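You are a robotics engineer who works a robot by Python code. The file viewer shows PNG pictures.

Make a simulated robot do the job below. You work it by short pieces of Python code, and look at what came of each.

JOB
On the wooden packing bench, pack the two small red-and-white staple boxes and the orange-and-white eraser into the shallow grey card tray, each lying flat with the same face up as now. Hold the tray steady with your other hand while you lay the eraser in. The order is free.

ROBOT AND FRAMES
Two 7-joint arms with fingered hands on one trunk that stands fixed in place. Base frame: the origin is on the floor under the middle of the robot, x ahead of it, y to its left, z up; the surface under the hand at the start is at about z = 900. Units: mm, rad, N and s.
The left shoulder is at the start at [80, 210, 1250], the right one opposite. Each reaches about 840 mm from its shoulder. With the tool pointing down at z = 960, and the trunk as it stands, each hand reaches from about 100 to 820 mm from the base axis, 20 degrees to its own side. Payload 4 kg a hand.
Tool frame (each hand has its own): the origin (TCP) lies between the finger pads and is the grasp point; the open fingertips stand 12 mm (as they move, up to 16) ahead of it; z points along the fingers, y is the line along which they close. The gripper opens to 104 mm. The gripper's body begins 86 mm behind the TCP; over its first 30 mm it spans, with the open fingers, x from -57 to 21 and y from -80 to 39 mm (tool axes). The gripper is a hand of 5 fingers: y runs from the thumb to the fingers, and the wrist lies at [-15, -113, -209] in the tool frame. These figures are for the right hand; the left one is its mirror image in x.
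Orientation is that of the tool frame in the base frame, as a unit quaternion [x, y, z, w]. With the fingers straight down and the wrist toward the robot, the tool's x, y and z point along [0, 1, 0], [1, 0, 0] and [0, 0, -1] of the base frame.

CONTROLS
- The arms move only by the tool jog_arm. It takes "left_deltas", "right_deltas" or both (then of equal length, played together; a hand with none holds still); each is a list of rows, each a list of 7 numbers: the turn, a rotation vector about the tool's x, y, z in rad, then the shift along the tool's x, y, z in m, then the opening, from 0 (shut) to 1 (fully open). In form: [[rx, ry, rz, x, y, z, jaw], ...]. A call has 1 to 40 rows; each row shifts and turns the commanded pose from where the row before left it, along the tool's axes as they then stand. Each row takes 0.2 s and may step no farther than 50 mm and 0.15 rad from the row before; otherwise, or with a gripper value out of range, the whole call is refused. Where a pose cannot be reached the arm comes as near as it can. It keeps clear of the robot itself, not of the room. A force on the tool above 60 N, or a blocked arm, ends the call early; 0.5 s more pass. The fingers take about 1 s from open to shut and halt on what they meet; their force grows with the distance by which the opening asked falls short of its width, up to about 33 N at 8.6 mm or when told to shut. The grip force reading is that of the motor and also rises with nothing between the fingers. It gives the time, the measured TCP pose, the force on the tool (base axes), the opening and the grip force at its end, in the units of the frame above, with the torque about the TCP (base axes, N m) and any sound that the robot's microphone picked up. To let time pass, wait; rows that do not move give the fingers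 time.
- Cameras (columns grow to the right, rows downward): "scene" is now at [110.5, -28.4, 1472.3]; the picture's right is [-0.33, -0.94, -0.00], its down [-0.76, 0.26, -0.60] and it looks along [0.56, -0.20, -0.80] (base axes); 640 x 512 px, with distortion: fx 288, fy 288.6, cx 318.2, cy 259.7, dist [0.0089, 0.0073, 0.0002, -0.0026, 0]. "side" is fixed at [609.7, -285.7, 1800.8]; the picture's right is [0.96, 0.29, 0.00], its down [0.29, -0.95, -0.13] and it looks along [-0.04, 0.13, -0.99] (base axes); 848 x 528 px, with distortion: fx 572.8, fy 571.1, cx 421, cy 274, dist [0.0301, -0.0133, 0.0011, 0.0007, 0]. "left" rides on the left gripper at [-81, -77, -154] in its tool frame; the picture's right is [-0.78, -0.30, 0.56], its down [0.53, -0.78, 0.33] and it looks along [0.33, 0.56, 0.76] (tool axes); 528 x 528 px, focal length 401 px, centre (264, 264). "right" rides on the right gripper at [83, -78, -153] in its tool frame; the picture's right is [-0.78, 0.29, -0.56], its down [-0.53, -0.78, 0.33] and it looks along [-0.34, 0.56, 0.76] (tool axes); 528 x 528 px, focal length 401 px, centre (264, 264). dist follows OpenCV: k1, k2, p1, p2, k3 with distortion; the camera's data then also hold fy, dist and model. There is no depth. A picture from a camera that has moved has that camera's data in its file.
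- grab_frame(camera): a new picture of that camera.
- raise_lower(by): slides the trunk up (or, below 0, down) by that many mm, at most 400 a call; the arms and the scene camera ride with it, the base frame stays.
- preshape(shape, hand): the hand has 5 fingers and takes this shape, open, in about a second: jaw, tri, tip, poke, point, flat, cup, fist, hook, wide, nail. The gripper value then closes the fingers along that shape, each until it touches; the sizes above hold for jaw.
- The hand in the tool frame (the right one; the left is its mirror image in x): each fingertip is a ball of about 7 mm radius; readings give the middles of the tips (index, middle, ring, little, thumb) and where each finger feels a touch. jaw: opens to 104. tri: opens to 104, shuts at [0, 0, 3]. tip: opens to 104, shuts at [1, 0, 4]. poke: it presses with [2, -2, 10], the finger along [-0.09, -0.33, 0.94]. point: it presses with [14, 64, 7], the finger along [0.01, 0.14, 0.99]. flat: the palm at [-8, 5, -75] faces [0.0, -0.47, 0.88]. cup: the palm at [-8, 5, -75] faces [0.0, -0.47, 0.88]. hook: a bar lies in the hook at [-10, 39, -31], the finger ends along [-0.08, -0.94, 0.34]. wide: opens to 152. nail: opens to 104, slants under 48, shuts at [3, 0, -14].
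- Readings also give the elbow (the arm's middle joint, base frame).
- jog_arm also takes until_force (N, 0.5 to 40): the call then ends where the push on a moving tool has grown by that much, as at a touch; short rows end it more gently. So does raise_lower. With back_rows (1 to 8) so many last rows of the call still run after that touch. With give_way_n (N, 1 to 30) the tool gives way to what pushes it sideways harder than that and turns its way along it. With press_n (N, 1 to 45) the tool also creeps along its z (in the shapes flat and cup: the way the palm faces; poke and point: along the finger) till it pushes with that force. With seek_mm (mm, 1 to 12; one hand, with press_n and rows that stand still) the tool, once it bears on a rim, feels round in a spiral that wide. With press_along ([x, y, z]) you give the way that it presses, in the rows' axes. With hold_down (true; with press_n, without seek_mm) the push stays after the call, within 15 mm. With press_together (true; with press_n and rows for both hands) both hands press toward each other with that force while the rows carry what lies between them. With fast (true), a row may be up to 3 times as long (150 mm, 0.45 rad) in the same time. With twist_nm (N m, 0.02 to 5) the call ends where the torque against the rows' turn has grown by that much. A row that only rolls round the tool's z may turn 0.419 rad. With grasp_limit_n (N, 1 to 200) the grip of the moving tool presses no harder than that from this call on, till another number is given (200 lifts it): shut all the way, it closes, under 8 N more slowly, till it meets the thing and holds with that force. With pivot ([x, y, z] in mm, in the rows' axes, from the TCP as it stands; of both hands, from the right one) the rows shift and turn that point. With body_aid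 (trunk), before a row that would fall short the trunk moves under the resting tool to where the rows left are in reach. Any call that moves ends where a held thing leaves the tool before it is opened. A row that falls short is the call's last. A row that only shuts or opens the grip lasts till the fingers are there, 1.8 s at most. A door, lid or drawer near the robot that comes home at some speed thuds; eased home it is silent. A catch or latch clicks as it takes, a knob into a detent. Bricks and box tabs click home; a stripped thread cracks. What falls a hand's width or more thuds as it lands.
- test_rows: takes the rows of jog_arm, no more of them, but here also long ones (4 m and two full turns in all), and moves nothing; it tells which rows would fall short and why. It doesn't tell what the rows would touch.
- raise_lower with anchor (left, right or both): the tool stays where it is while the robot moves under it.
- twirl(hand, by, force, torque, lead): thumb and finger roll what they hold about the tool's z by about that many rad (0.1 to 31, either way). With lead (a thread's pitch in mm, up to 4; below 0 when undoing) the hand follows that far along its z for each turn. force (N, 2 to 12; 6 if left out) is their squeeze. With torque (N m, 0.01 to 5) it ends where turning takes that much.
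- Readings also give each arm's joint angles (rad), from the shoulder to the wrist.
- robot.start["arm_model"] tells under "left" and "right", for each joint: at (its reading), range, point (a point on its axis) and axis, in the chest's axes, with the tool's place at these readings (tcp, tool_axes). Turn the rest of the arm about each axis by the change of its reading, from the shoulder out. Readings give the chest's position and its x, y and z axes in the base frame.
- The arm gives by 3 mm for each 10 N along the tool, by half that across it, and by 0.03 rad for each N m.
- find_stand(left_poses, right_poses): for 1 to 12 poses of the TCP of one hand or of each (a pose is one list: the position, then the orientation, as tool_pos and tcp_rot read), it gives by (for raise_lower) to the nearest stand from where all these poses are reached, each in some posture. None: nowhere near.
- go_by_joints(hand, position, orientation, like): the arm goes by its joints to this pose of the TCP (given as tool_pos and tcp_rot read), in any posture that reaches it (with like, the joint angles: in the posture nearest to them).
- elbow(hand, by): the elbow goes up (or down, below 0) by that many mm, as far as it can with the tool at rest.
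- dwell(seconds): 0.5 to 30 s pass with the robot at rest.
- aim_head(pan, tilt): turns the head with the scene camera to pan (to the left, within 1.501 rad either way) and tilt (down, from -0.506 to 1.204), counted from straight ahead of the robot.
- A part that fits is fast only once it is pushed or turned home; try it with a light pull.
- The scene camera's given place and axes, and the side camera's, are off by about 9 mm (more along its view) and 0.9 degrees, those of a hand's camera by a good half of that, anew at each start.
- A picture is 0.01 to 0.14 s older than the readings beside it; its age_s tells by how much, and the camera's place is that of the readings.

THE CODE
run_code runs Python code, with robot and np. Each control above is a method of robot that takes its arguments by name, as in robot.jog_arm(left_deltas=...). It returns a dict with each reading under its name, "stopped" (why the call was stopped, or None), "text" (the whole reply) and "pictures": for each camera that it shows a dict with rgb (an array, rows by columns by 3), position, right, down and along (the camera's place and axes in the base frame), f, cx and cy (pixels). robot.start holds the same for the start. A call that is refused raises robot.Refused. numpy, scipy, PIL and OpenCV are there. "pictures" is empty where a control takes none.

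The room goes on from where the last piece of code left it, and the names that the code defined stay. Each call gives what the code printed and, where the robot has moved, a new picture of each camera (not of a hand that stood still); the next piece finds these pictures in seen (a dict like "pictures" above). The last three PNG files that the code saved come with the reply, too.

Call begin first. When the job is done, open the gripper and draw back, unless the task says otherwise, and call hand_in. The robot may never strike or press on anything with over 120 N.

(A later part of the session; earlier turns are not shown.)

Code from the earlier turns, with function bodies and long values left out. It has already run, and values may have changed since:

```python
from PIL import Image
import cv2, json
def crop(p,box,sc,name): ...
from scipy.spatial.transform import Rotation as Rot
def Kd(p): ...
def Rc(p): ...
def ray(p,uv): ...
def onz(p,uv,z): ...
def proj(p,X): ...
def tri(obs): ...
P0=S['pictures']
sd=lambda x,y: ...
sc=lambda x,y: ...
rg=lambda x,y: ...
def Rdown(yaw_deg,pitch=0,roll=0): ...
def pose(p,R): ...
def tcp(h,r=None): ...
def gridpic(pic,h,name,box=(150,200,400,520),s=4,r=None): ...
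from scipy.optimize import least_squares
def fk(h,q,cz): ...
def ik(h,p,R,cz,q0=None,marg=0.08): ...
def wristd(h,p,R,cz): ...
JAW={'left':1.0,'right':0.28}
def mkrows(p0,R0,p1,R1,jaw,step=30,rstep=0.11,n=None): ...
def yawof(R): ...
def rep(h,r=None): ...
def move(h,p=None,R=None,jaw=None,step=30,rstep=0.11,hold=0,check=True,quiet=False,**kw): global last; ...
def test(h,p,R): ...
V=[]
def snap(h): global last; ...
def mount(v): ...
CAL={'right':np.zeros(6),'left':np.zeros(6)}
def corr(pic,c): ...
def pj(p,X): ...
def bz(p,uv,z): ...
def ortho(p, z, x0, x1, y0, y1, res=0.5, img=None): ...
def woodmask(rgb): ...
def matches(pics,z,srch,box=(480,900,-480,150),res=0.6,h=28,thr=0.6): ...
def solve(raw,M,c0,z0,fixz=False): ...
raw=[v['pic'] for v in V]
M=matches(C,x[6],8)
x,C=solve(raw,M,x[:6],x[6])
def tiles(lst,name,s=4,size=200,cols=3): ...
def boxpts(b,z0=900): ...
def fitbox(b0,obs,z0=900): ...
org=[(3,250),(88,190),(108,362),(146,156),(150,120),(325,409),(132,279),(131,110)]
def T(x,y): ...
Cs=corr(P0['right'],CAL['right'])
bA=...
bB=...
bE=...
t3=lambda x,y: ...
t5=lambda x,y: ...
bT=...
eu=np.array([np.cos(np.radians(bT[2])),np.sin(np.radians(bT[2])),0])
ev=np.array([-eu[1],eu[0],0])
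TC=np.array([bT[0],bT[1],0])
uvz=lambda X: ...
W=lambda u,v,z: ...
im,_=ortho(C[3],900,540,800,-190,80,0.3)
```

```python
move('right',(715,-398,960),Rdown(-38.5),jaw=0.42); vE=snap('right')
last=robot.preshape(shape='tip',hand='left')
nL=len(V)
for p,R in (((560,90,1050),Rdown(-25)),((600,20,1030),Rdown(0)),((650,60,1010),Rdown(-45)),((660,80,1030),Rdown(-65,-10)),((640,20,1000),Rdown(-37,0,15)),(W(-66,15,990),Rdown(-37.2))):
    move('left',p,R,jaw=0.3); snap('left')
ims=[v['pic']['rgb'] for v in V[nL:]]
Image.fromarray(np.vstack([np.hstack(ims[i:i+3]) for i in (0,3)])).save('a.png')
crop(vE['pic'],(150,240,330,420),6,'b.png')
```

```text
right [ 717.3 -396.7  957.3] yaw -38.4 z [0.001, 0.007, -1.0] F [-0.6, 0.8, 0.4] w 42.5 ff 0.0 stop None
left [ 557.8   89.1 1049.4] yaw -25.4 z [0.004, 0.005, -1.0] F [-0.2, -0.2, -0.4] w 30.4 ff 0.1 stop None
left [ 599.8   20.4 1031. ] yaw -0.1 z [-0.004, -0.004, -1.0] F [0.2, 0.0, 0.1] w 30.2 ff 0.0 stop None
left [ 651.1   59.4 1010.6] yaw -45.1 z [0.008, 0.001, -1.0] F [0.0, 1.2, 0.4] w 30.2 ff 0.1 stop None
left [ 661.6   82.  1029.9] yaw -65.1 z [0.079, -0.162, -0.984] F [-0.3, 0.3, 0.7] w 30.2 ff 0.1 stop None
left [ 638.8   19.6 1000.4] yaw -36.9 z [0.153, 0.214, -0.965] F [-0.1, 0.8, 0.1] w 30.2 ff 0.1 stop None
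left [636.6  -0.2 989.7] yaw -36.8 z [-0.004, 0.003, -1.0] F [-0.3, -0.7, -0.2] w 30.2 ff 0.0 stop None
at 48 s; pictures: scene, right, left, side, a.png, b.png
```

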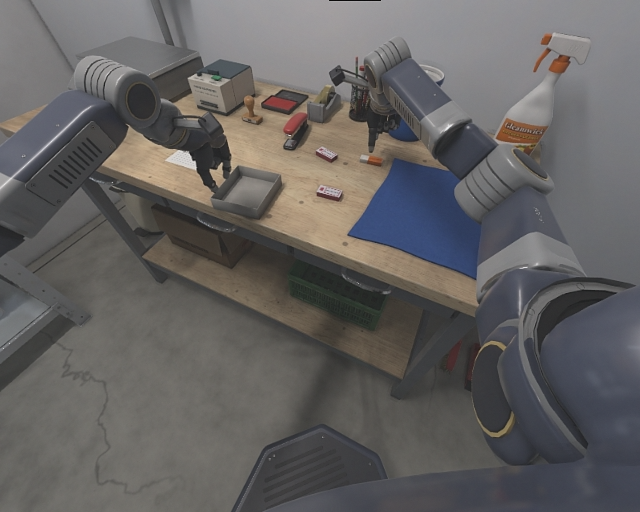

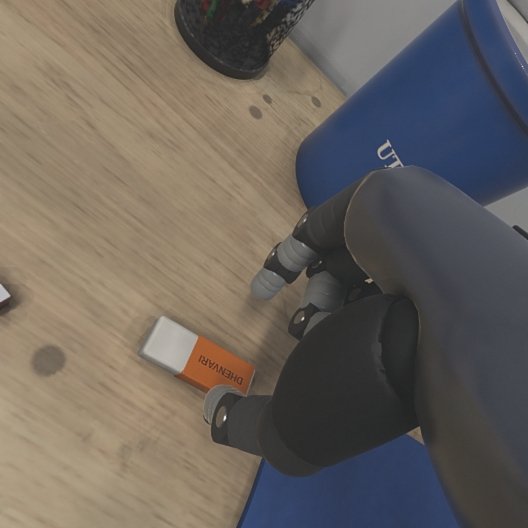

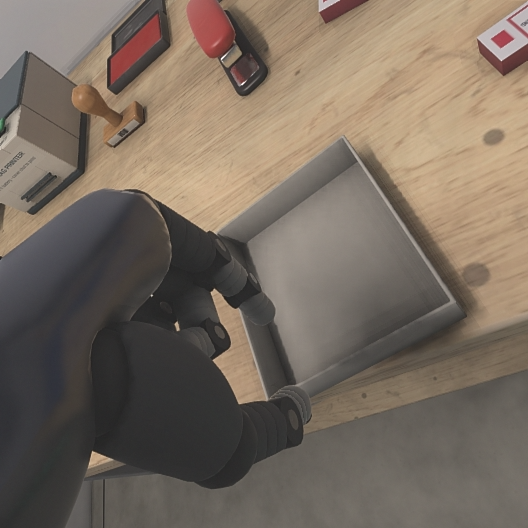

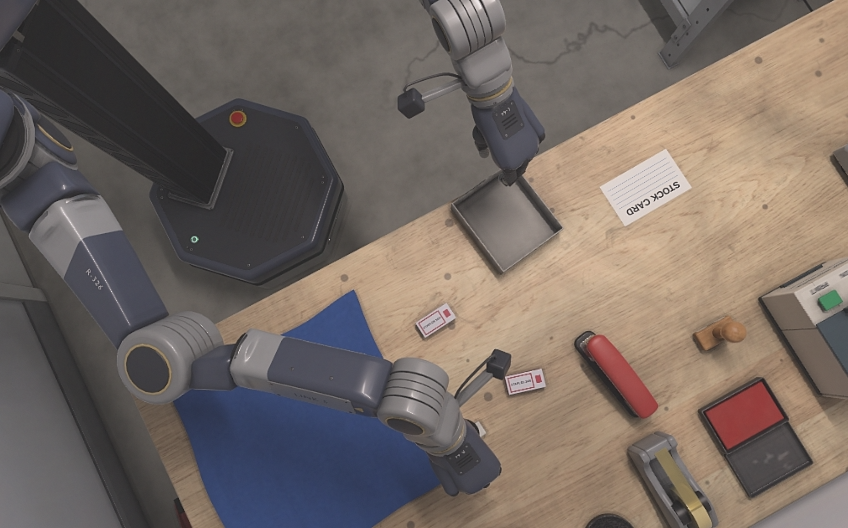

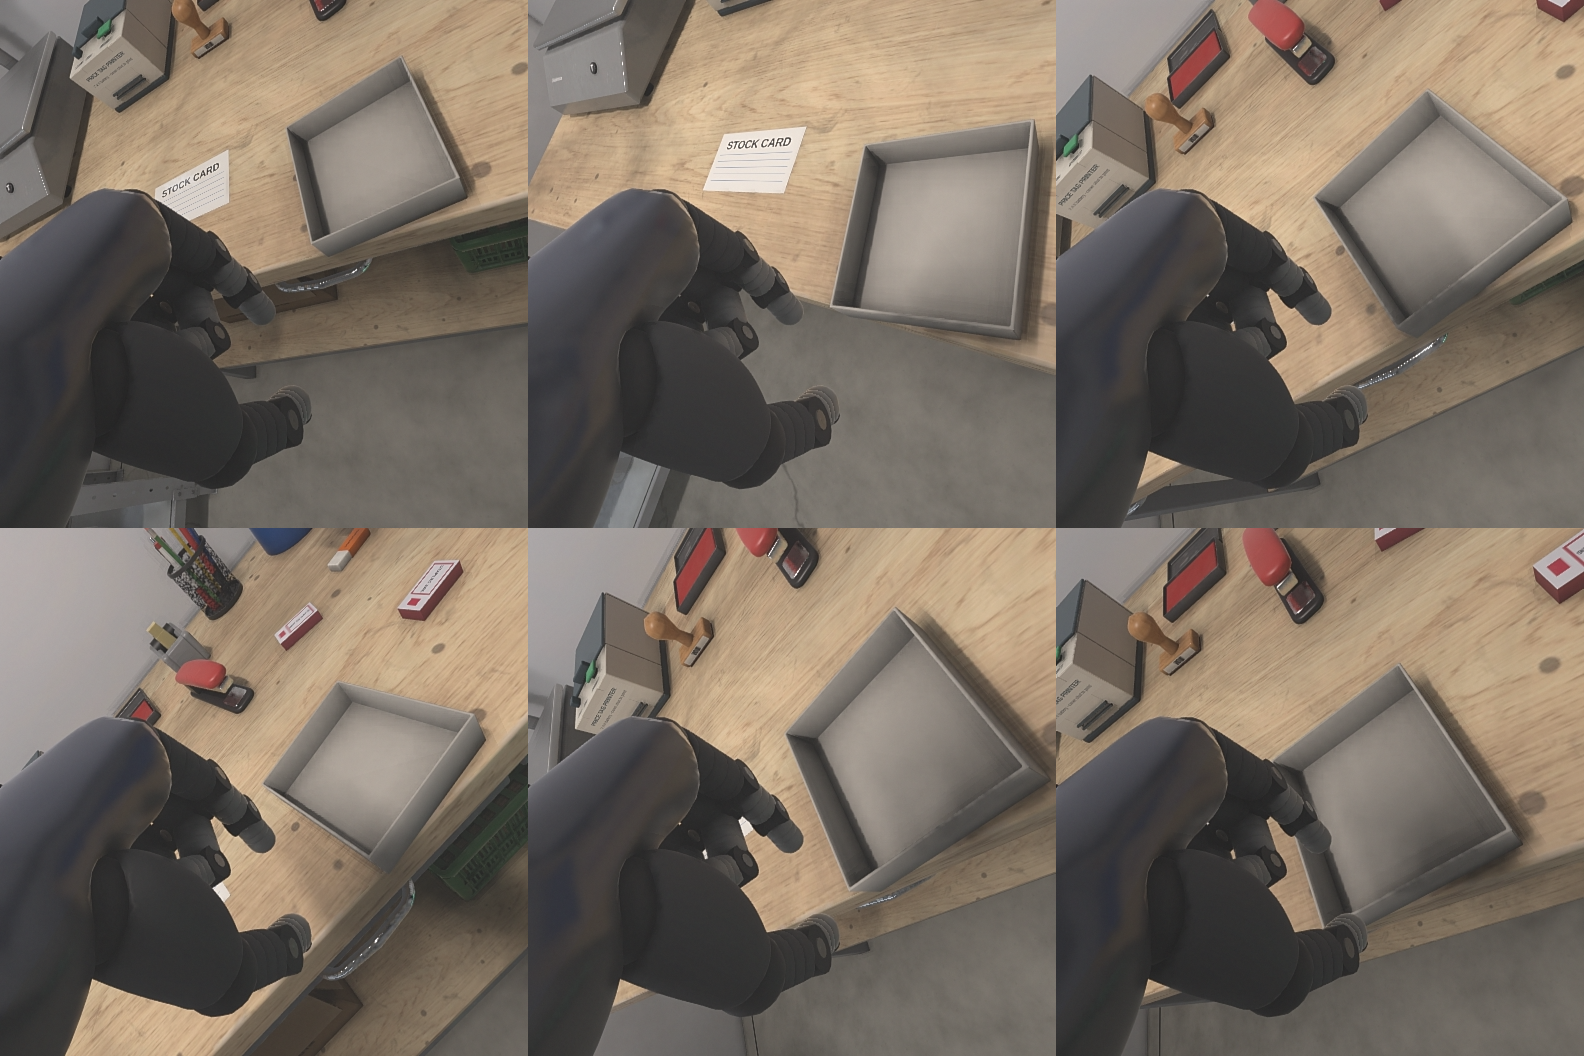

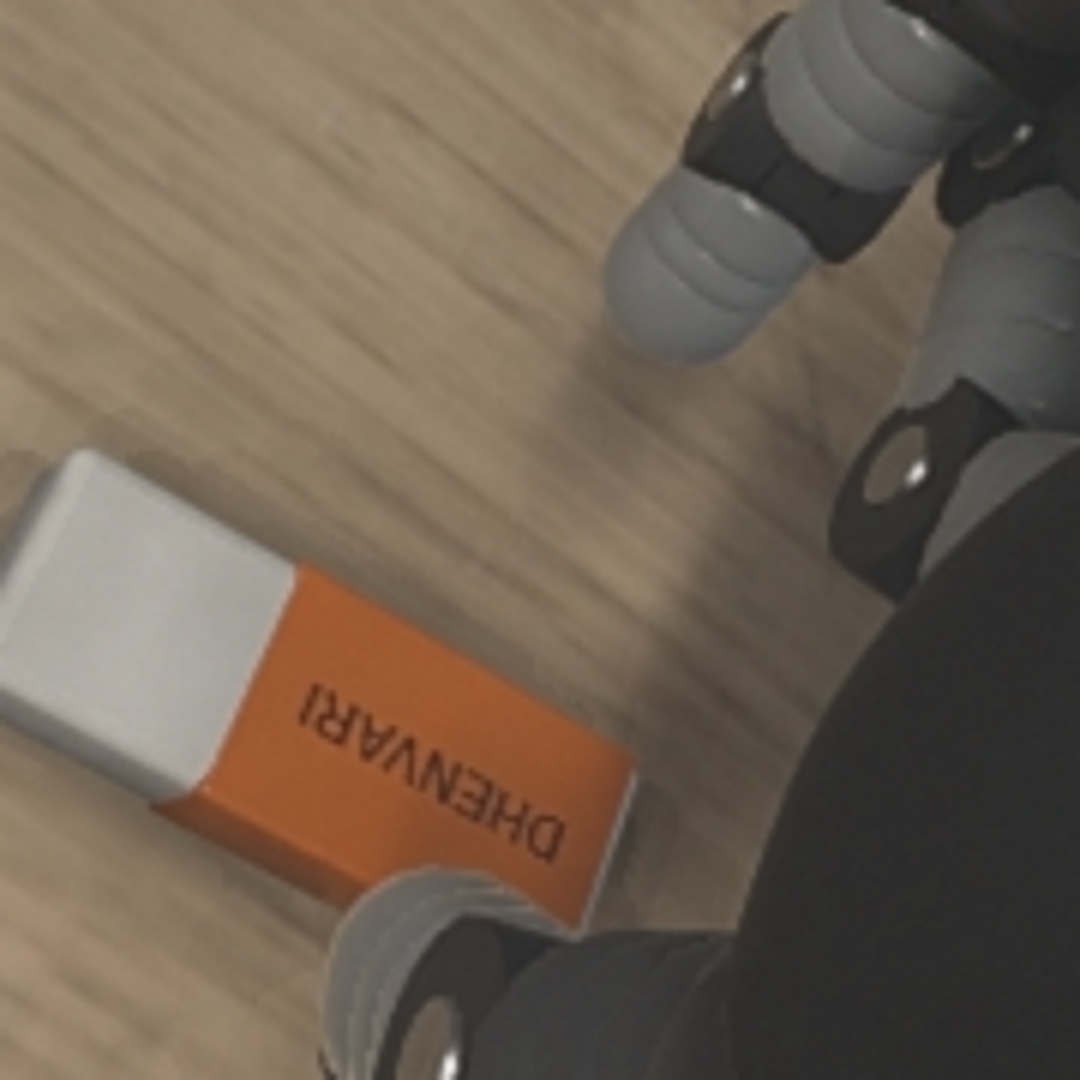

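```python
rawL=[v['pic'] for v in V[nL:]]
bx=(560,950,-330,200)
M=matches(rawL,900,36,box=bx); xl,CL=solve(rawL,M,np.zeros(6),900,True)
M=matches(CL,900,8,box=bx); xl,CL=solve(rawL,M,xl[:6],900,True)
CAL['left']=xl[:6]
# cross check left against right, and calibrate the side camera against both
allp=C+CL+[P0['side']]
M=matches(allp,900,30,box=(520,900,-450,120))
d=np.array([(bz(allp[int(m[0])],m[2:4],900)-bz(allp[int(m[1])],m[4:6],900))[0,:2] for m in M])
k=(M[:,0]<9)&(M[:,1]>=9)&(M[:,1]<15); print('right-left',k.sum(),np.median(d[k],axis=0))
k=(M[:,1]==15); Xs=np.array([bz(allp[int(m[0])],m[2:4],900)[0] for m in M[k]]); us=M[k,4:6]
s=least_squares(lambda c:np.r_[(pj(corr(P0['side'],c),Xs)-us).ravel(),c[:3]/20],np.zeros(6),loss='cauchy',f_scale=.7,x_scale=[1,1,1,.002,.002,.002])
CAL['side']=s.x; print('side',k.sum(),s.x[:3],np.degrees(s.x[3:]),np.median(abs(s.fun)))
CE=corr(vE['pic'],CAL['right']); te=lambda x,y:np.array([150+x/6-.5,240+y/6-.5])
bS=fitbox([708,-407,51.5,40,22,10],[(CE,0,te(203,788)),(CE,1,te(300,564)),(CE,2,te(636,768)),(CE,4,te(150,805)),(C[7],0,T(228,1255)),(C[7],1,T(279,1143)),(C[7],2,T(462,1246)),(C[7],4,T(200,1272)),(Cs,1,T(792,1233)),(Cs,0,T(744,1241)),(Cs,2,T(836,1333)),(Cs,3,T(783,1342))])
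def draw(p,boxes,box,s,name,pts=()):
    im=np.array(Image.fromarray(p['rgb']).crop(box).resize((int((box[2]-box[0])*s),int((box[3]-box[1])*s)),Image.BICUBIC))
    g=lambda X:np.round((pj(p,X)+.5-box[:2])*s).astype(int)
    for B in boxes:
        q=g(B)
        for a,b in ((0,1),(1,2),(2,3),(3,0),(4,5),(5,6),(6,7),(7,4),(0,4),(1,5),(2,6),(3,7)): cv2.line(im,tuple(q[a].tolist()),tuple(q[b].tolist()),(0,255,0),1)
    for X in pts: cv2.circle(im,tuple(g(X)[0].tolist()),4,(255,0,255),-1)
    Image.fromarray(im).save(name)
bE2=bE.copy(); bE2[5]=bS[5]
draw(CE,[boxpts(bE2)],(120,280,290,430),6,'a.png')
draw(corr(P0['side'],CAL['side']),[boxpts(b) for b in (bA,bB,bE2,bT)],(390,140,610,480),4,'b.png')
gridpic(CL[0],'left','c.png',box=(130,200,380,520),r=V[nL]['r'])
```

```text
749 med res 0.19 t [-0.9 -5.5 12.6] r deg [-0.36, -0.15, 0.21] z 900.0 sd [0.911, 0.932, 1.572, 0.003, 0.002, 0.003, 0.1]
721 med res 0.08 t [-0.9 -5.4 12.9] r deg [-0.32, -0.12, 0.23] z 900.0 sd [0.904, 0.922, 1.573, 0.003, 0.002, 0.003, 0.1]
right-left 1406 [-1.2  1.4]
side 896 [ 2.   1.7 -2.9] [-0.1 -0.   0.1] 0.269417600877091
[ 708.9 -406.3   50.8   38.3   21.8    9.3] rms 0.92
at 48 s; pictures: a.png, b.png, c.png
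```

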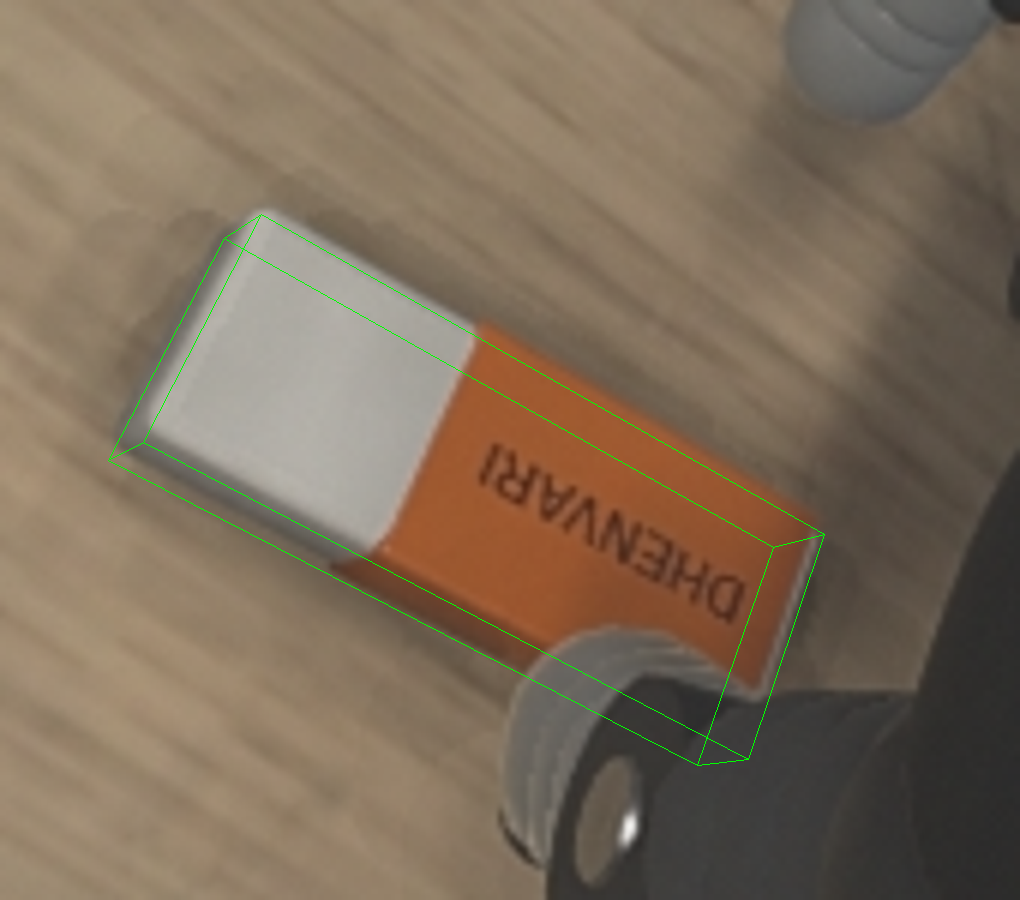

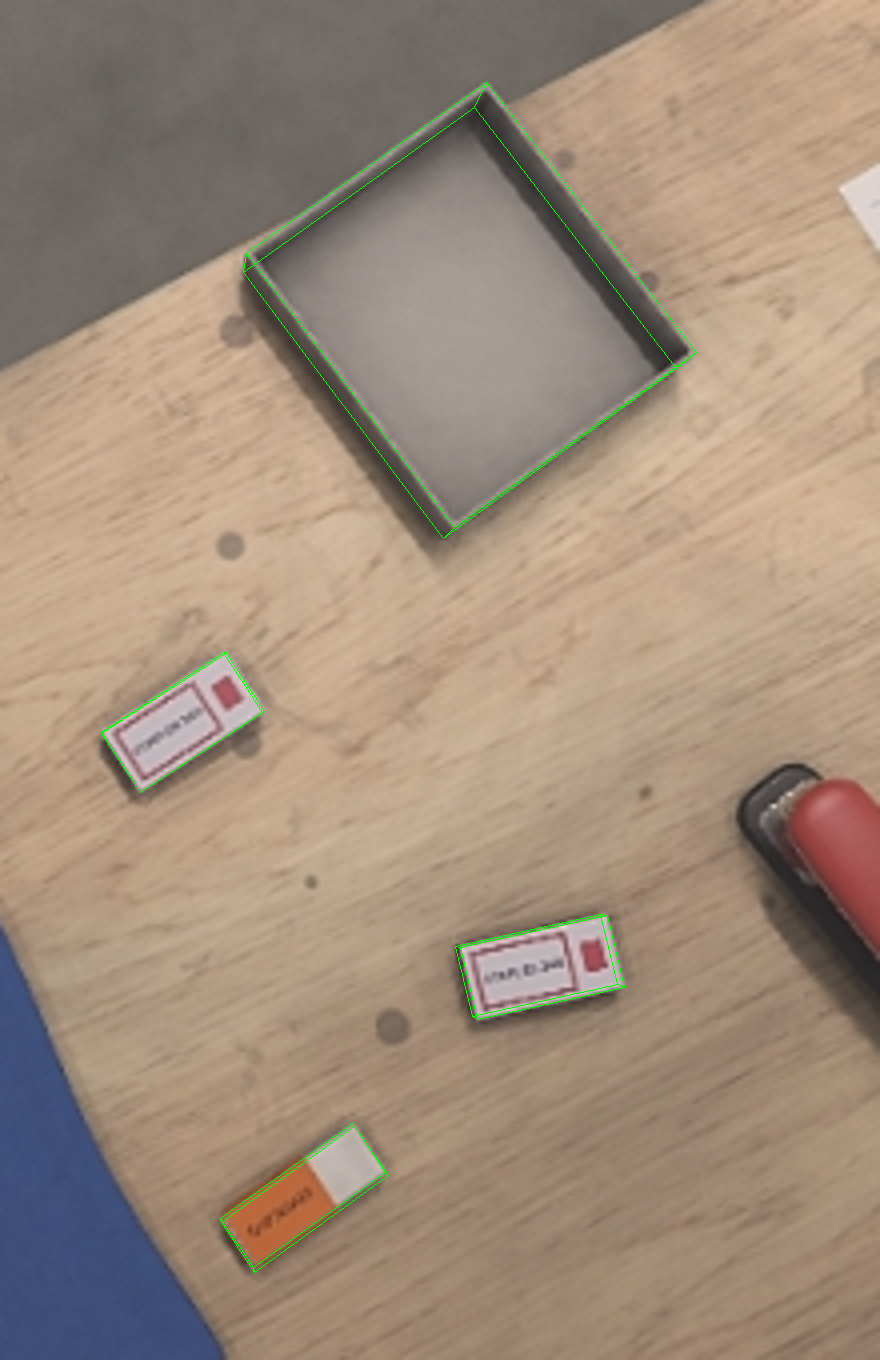

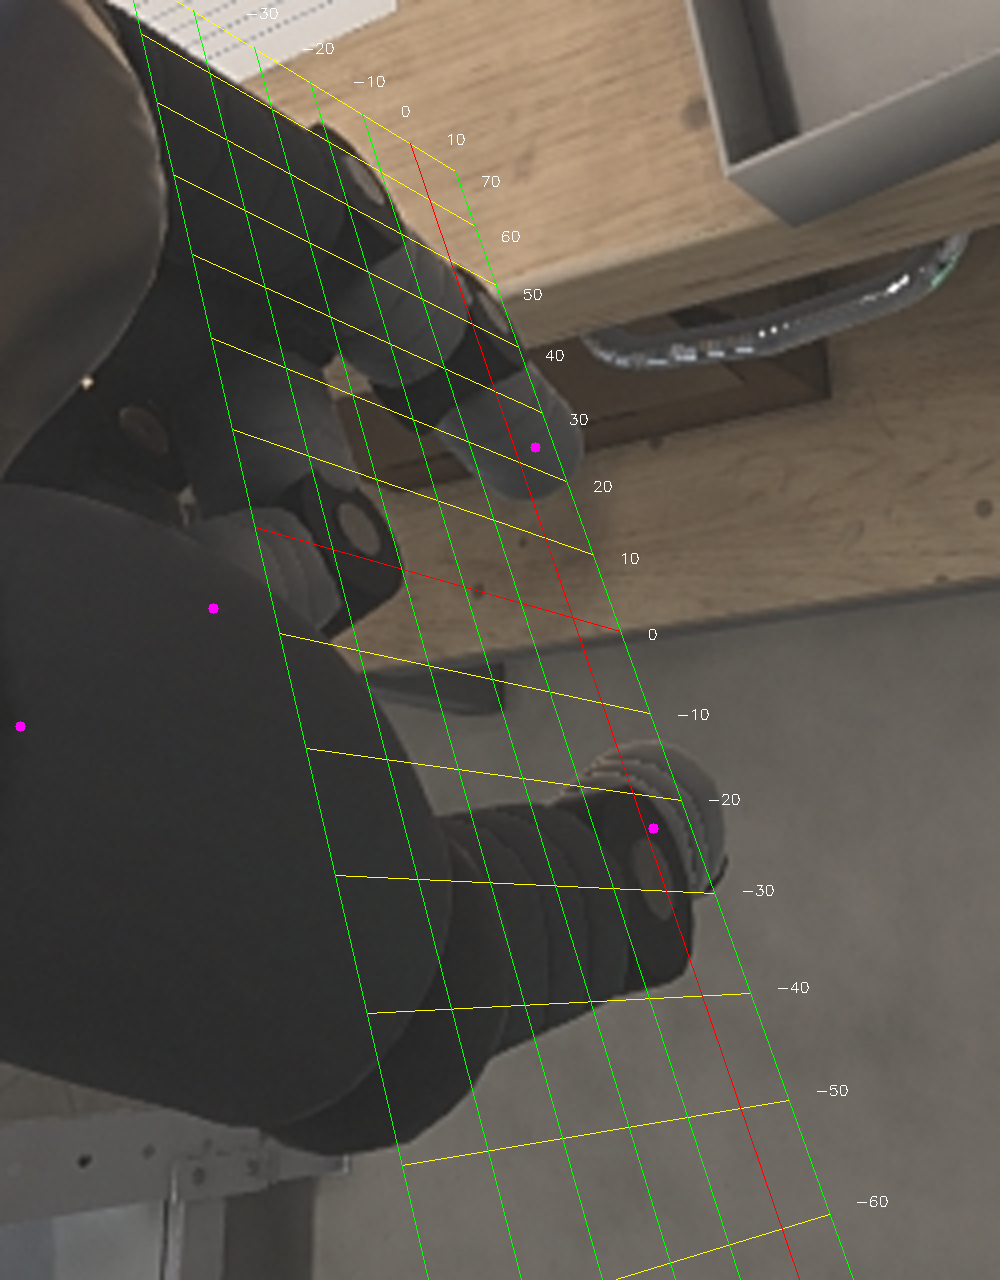

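```python
def rel(h,d,jaw=None,step=10,hold=0,**kw):
    p,R=tcp(h); return move(h,p+np.array(d,float),R,jaw=jaw,step=step,hold=hold,**kw)
def camtcp(v):
    # TCP as implied by the picture's own camera pose
    mt=np.mean([mount(w)[0] for w in V if w['h']==v['h']],axis=0); return v['pic']['position']-v['R'].apply(mt)
print(camtcp(vE),vE['p'],tcp('right')[0])
move('right',(715.8,-397.5,922),Rdown(-38.7),step=12,hold=1)
v=snap('right'); print(camtcp(v),v['p'])
rel('right',(0,0,-16),step=1.5,until_force=2.0)
v=snap('right'); print(camtcp(v),v['p']); print(last['text'])
draw(corr(v['pic'],CAL['right']),[boxpts(bE2)],(150,250,370,450),5,'a.png')
```

```text
[ 719.  -397.2  959. ] [ 717.2 -396.7  957.7] [ 717.7 -397.8  958.7]
right [ 716.1 -395.2  923.8] yaw -38.8 z [-0.005, -0.003, -1.0] F [0.5, -0.3, -0.6] w 42.5 ff 0.0 stop None
[ 715.2 -394.7  923.8] [ 716.  -395.3  923.9]
right [ 716.5 -396.   911.3] yaw -38.8 z [-0.005, -0.003, -1.0] F [-0.6, -0.3, 0.5] w 42.8 ff 0.0 stop stopped in row 9 (right hand): the force on the tool changed by as much as was asked; the commanded pose now lies on the row's line, as far along as the tool got
    right_touch: [[3.3, 31.6, 12.4], -, -, -, -]
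[ 716.6 -396.   912.6] [ 716.5 -395.   913.2]
time_s: 53.6
left_tool_pos: [636.4, 0.0, 989.9]
left_tcp_rot: [0.894, 0.448, -0.001, -0.002]
left_force: [-0.6, -1.0, 0.2]
left_mean force: [0.25, 0.35, 0.29]
left_moment: [0.04, 0.03, 0.05]
left_gripper_width: 30.2
left_finger_force: 0.1
left_shape: tip
left_fingertips: [[-0.4, 23.0, 4.4], [8.9, -2.6, -46.9], [24.7, -7.3, -55.6], [37.1, -7.8, -61.5], [0.5, -23.2, 2.8]]
left_joint angles: [0.251, 1.504, -1.236, 1.096, 1.248, -1.197, 0.164]
left_elbow: [366.1, 302.9, 1117.4]
right_tool_pos: [716.5, -395.0, 913.2]
right_tcp_rot: [0.902, 0.432, -0.002, 0.001]
right_force: [1.0, 0.8, 2.5]
right_mean force: [0.4, 0.29, 0.87]
right_moment: [-0.04, -0.03, 0.03]
right_gripper_width: 40.2
right_finger_force: 0.0
right_shape: tip
right_fingertips: [[-0.4, 29.5, 4.8], [-9.3, -4.2, -47.1], [-24.4, -7.6, -54.8], [-36.3, -7.7, -61.4], [-0.5, -28.6, 3.2]]
right_touch: [[2.7, 31.3, 13.1], -, -, -, -]
right_joint angles: [0.552, 1.386, -1.162, 0.702, 0.675, -1.22, 0.822]
right_elbow: [317.9, -380.7, 1082.7]
trunk travel left (down, up): [-520.0, 320.0]
chest position: [5.8, -0.4, 1145.4]
chest axes: [[1.0, 0.0001, -0.0035], [-0.0001, 1.0, 0.0005], [0.0035, -0.0005, 1.0]]
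head pan, tilt: [-0.333, 0.929]
at 54 s; pictures: scene, right, side, a.png
```

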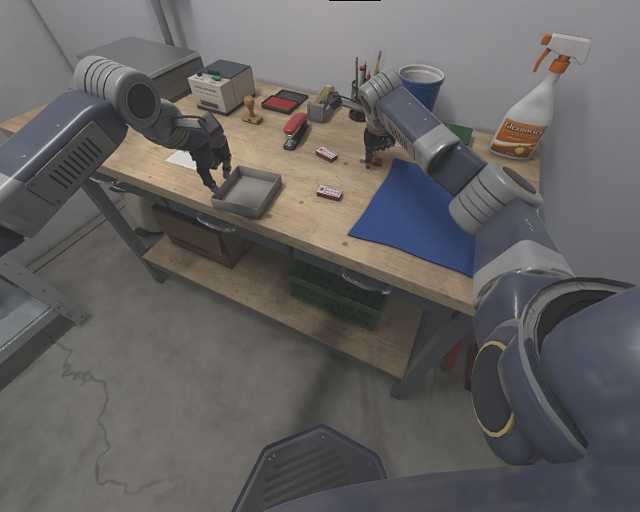

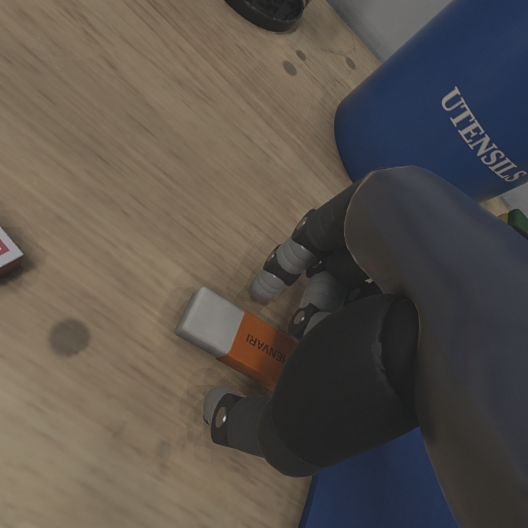

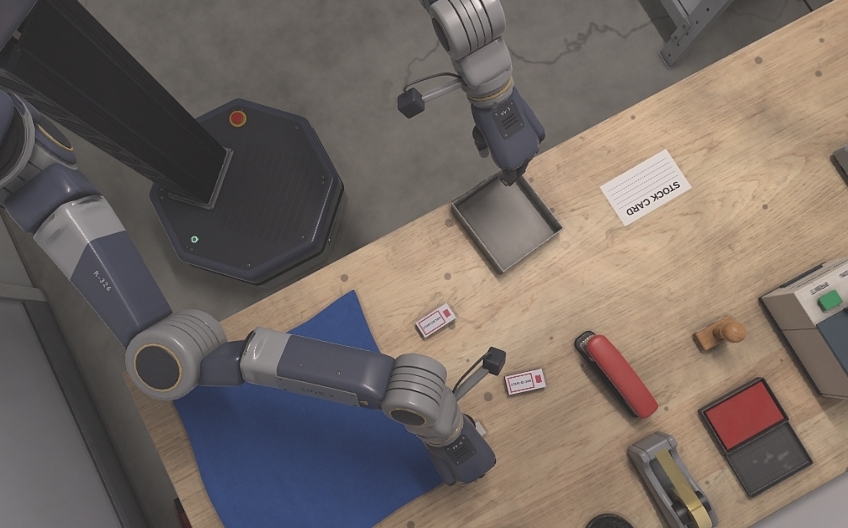

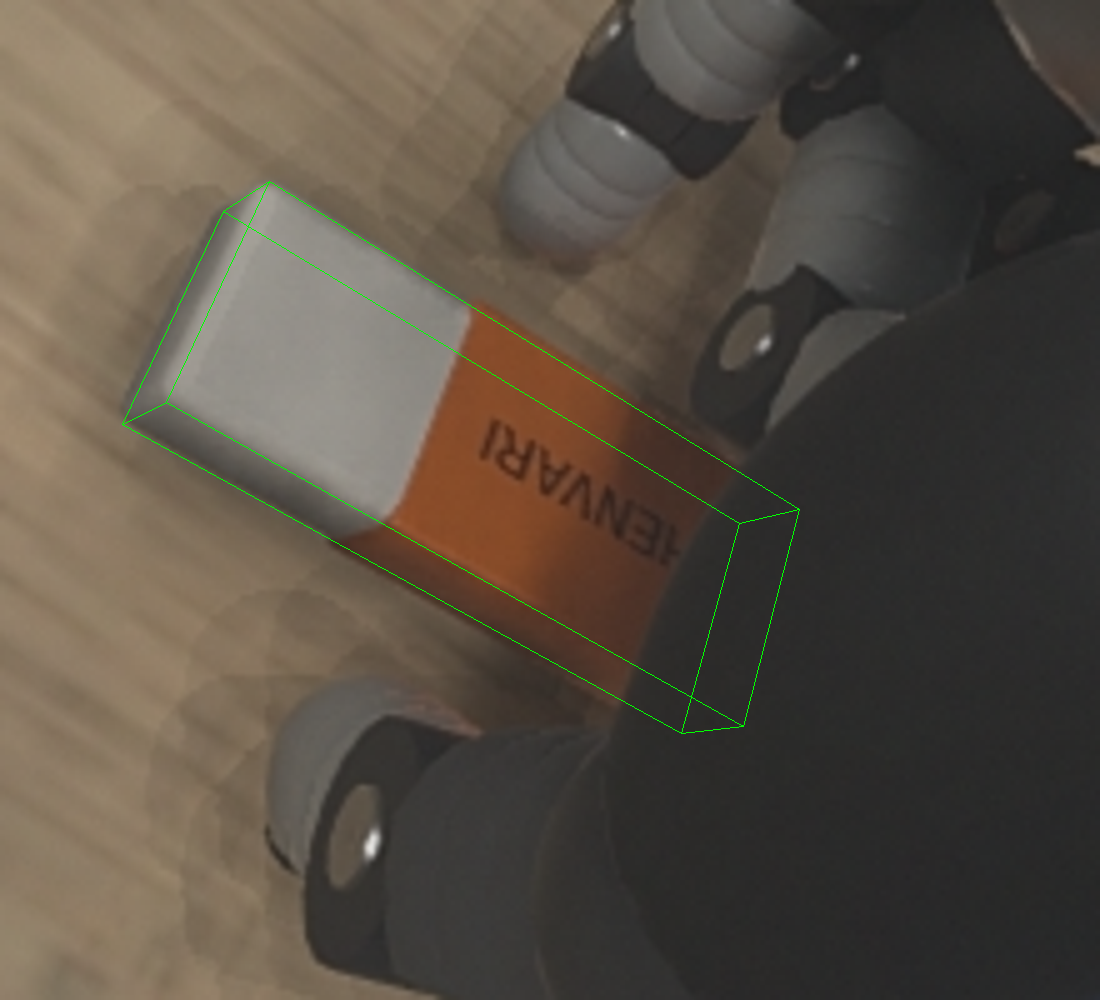

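```python
def rows(h,rs,**kw):
    global last
    JAW[h]=rs[-1][6]; last=robot.jog_arm(**{h+'_deltas':[list(map(float,r)) for r in rs]},**kw); rep(h); print('   tips',last[h+'_fingertips'][0],last[h+'_fingertips'][4]); return last
rows('right',[[0,0,0,0,0,-0.002,0.42],[-0.03,0,0,-0.0018,0,0,0.42],[0,0,0,0,0,0.001,0.34],[0,0,0,0,0,0.001,0.34],[0,0,0,0,0,0,0.34]])
rows('right',[[0,0,0,0,0,0,0.0],[0,0,0,0,0,0,0.0],[0,0,0,0,0,0,0.0]],grasp_limit_n=7)
v=snap('right'); rep('right')
draw(corr(v['pic'],CAL['right']),[boxpts(bE2)],(150,250,370,450),5,'a.png')
```

```text
right [ 715.2 -397.   913.3] yaw -38.8 z [0.02, -0.019, -1.0] F [0.3, 0.3, 0.5] w 35.0 ff 0.1 stop None
    right_touch: [-, -, -, -, [4.6, -28.4, 11.5]]
   tips [-0.8, 24.7, 3.7] [-0.3, -26.5, 2.8]
right [ 714.7 -397.2  913.1] yaw -38.8 z [0.02, -0.019, -1.0] F [-0.14, 0.08, 0.28] w 17.6 ff 6.8 stop None
    right_touch: [[1.6, 8.8, 3.4], -, -, -, [-0.1, -13.0, 3.3]]
   tips [0.5, 13.4, 3.5] [-0.9, -19.1, 2.8]
right [ 714.7 -397.2  913.1] yaw -38.8 z [0.02, -0.019, -1.0] F [0.12, -0.08, 0.14] w 17.6 ff 7.0 stop None
    right_touch: [[-0.2, 9.4, 4.1], -, -, -, [0.3, -13.1, 2.6]]
at 58 s; pictures: scene, right, side, a.png
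```

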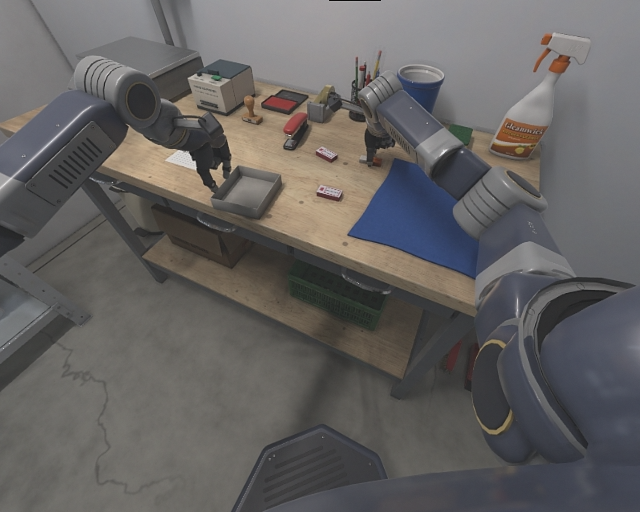

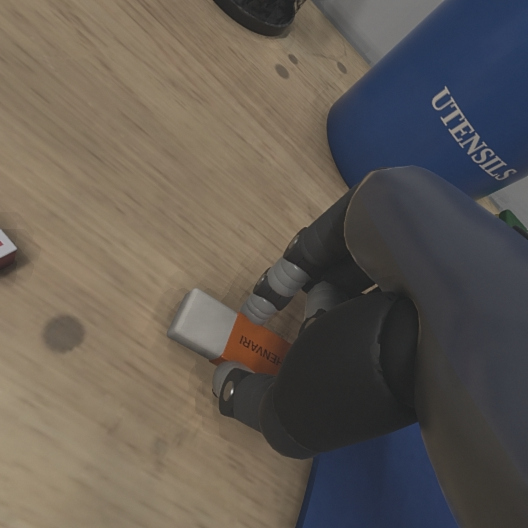

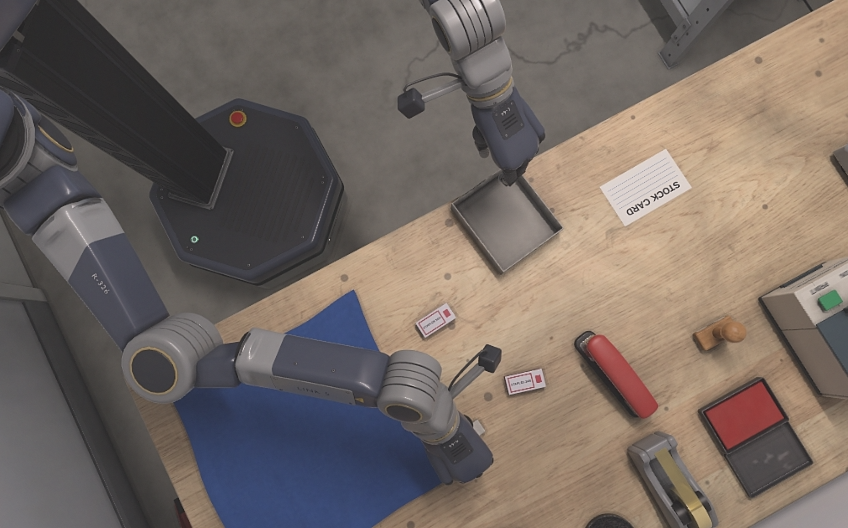

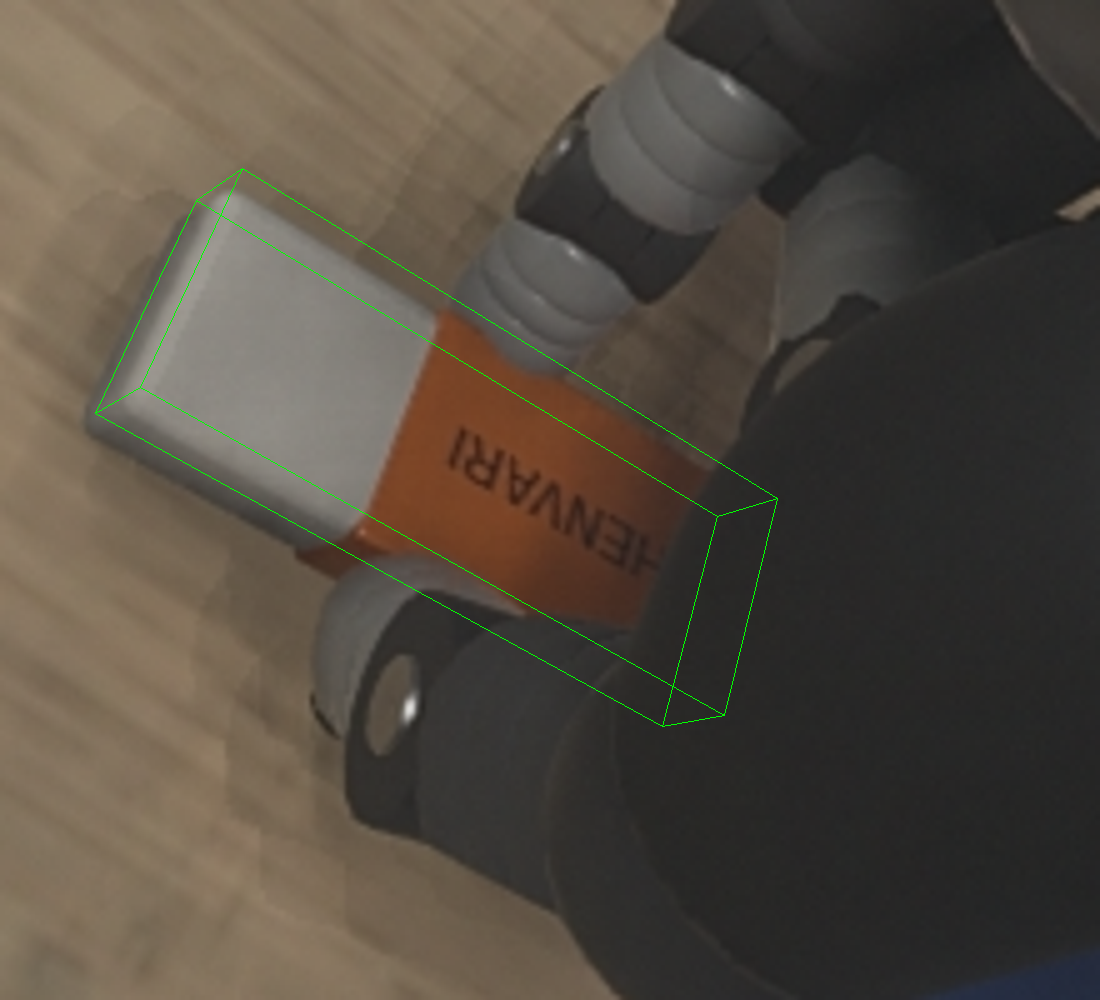

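```python
vEg=V[-1]
rel('right',(0,0,12),step=4,hold=2)
v=snap('right'); rep('right')
a=np.hstack([vEg['pic']['rgb'][250:450,150:370],v['pic']['rgb'][250:450,150:370]])
Image.fromarray(cv2.resize(a,None,fx=3.5,fy=3.5,interpolation=cv2.INTER_CUBIC)).save('a.png')
```

```text
right [ 715.2 -397.3  922.9] yaw -38.8 z [0.02, -0.019, -1.0] F [-0.34, 0.22, 0.38] w 17.6 ff 7.0 stop None
    right_touch: [[-0.1, 8.9, 4.2], -, -, -, [0.4, -12.8, 2.3]]
right [ 715.2 -397.3  922.8] yaw -38.8 z [0.02, -0.019, -1.0] F [-0.3, -0.17, -0.28] w 17.6 ff 6.7 stop None
    right_touch: [[-0.2, 9.6, 5.0], -, -, -, [-0.4, -13.3, 3.1]]
at 59 s; pictures: scene, right, side, a.png
```

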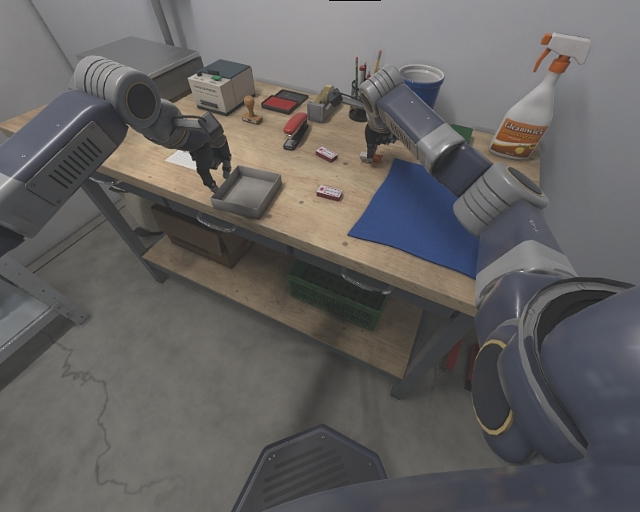

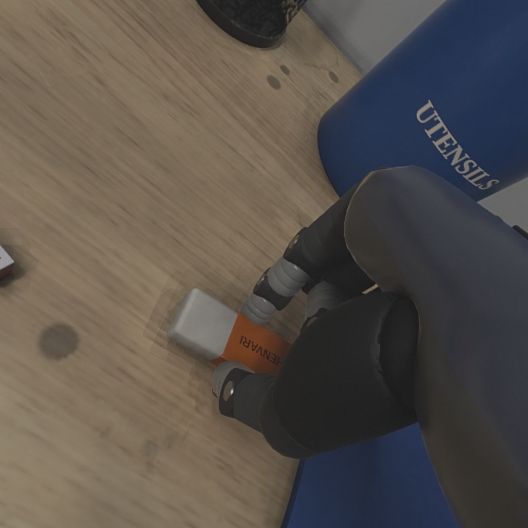

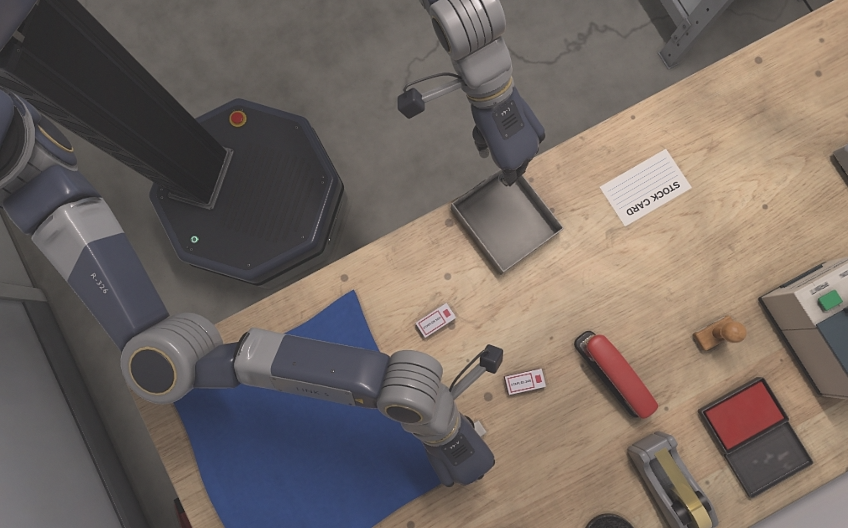

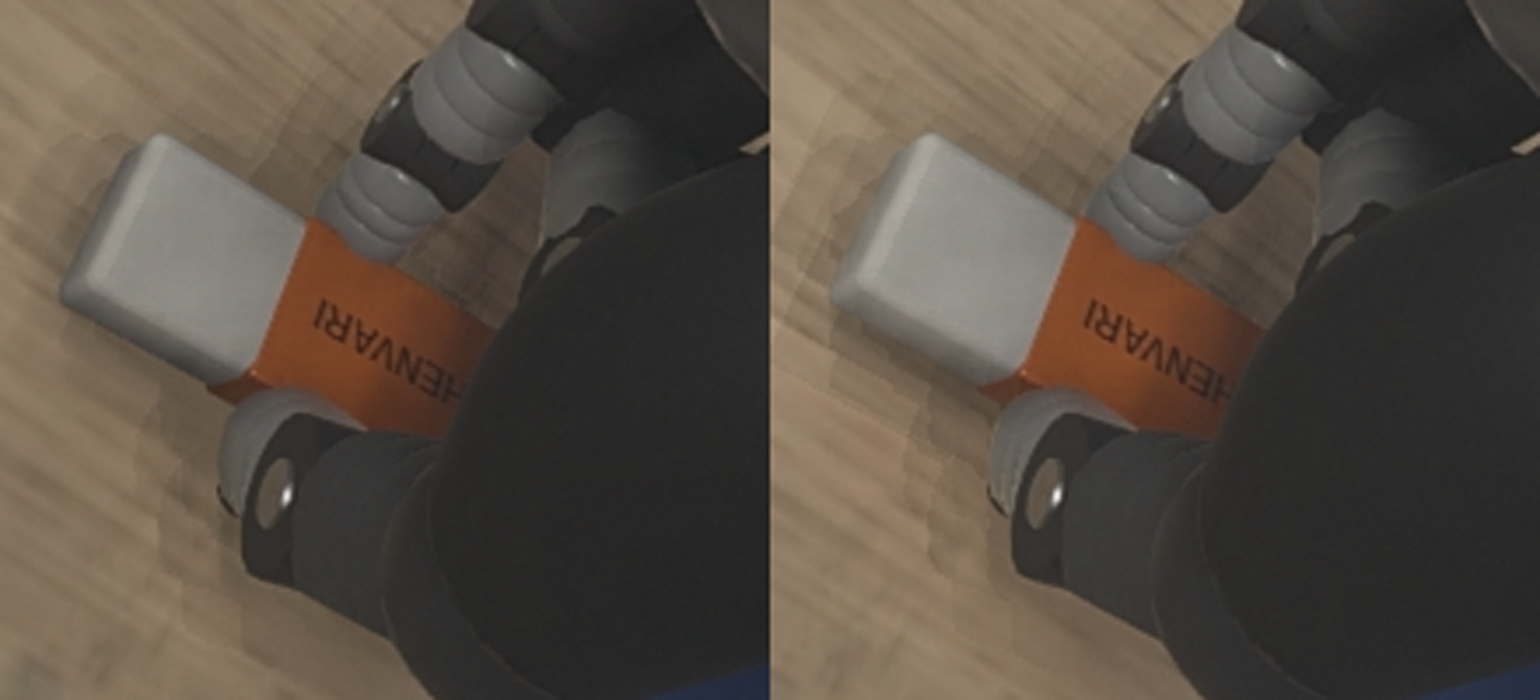

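```python
RE=Rdown(52.8,-1.6)
rel('right',(0,0,42),step=10)
test('right',W(20,-125,965),RE)
move('right',W(20,-125,965),RE,step=15,rstep=0.08,hold=1)
RL=Rdown(-37.2,0,-10)
move('left',W(-65,15,955),RL,jaw=0.24,step=15,hold=2)
v=snap('left'); print(uvz(v['p']),uvz(camtcp(v)),last['left_fingertips'])
def tipsW(h,r=None):
    p,R=tcp(h,r); return [p+R.apply(t) for t in (r or last)[h+'_fingertips']]
draw(corr(v['pic'],CAL['left']),[boxpts(bT)],(150,100,528,528),2.5,'a.png',pts=[tipsW('left')[0],tipsW('left')[4]])
```

```text
right [ 715.8 -398.3  966.6] yaw -38.8 z [0.019, -0.017, -1.0] F [0.1, -0.1, -0.5] w 17.6 ff 7.3 stop None
    right_touch: [[0.5, 9.6, 3.5], -, -, -, [-0.2, -13.3, 2.3]]
every row is in reach
right fingertips at the last pose, as now bent (base frame): [[627.0, -150.0, 960.0], [623.0, -169.0, 1022.0], [635.0, -181.0, 1029.0], [644.0, -189.0, 1033.0], [607.0, -176.0, 960.0]]
right [ 620.1 -163.2  963. ] yaw 52.7 z [0.02, 0.021, -1.0] F [-0.3, -0.1, -0.3] w 17.6 ff 7.3 stop None
    right_touch: [[0.4, 9.7, 3.9], -, -, -, [-0.9, -12.9, 2.8]]
left [638.   -1.  955.8] yaw -37.6 z [-0.104, -0.136, -0.985] F [0.16, 0.01, 0.23] w 23.6 ff 0.0 stop None
    right_touch: [[-0.4, 9.5, 3.5], -, -, -, [-0.6, -13.0, 3.2]]
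[-63.5  14.5 955.9] [-63.2  14.5 957. ] [[0.5, 20.1, 4.5], [8.9, -2.6, -46.9], [24.5, -7.5, -56.1], [37.0, -8.7, -62.4], [-0.5, -19.9, 2.8]]
at 68 s; pictures: scene, right, left, side, a.png
```

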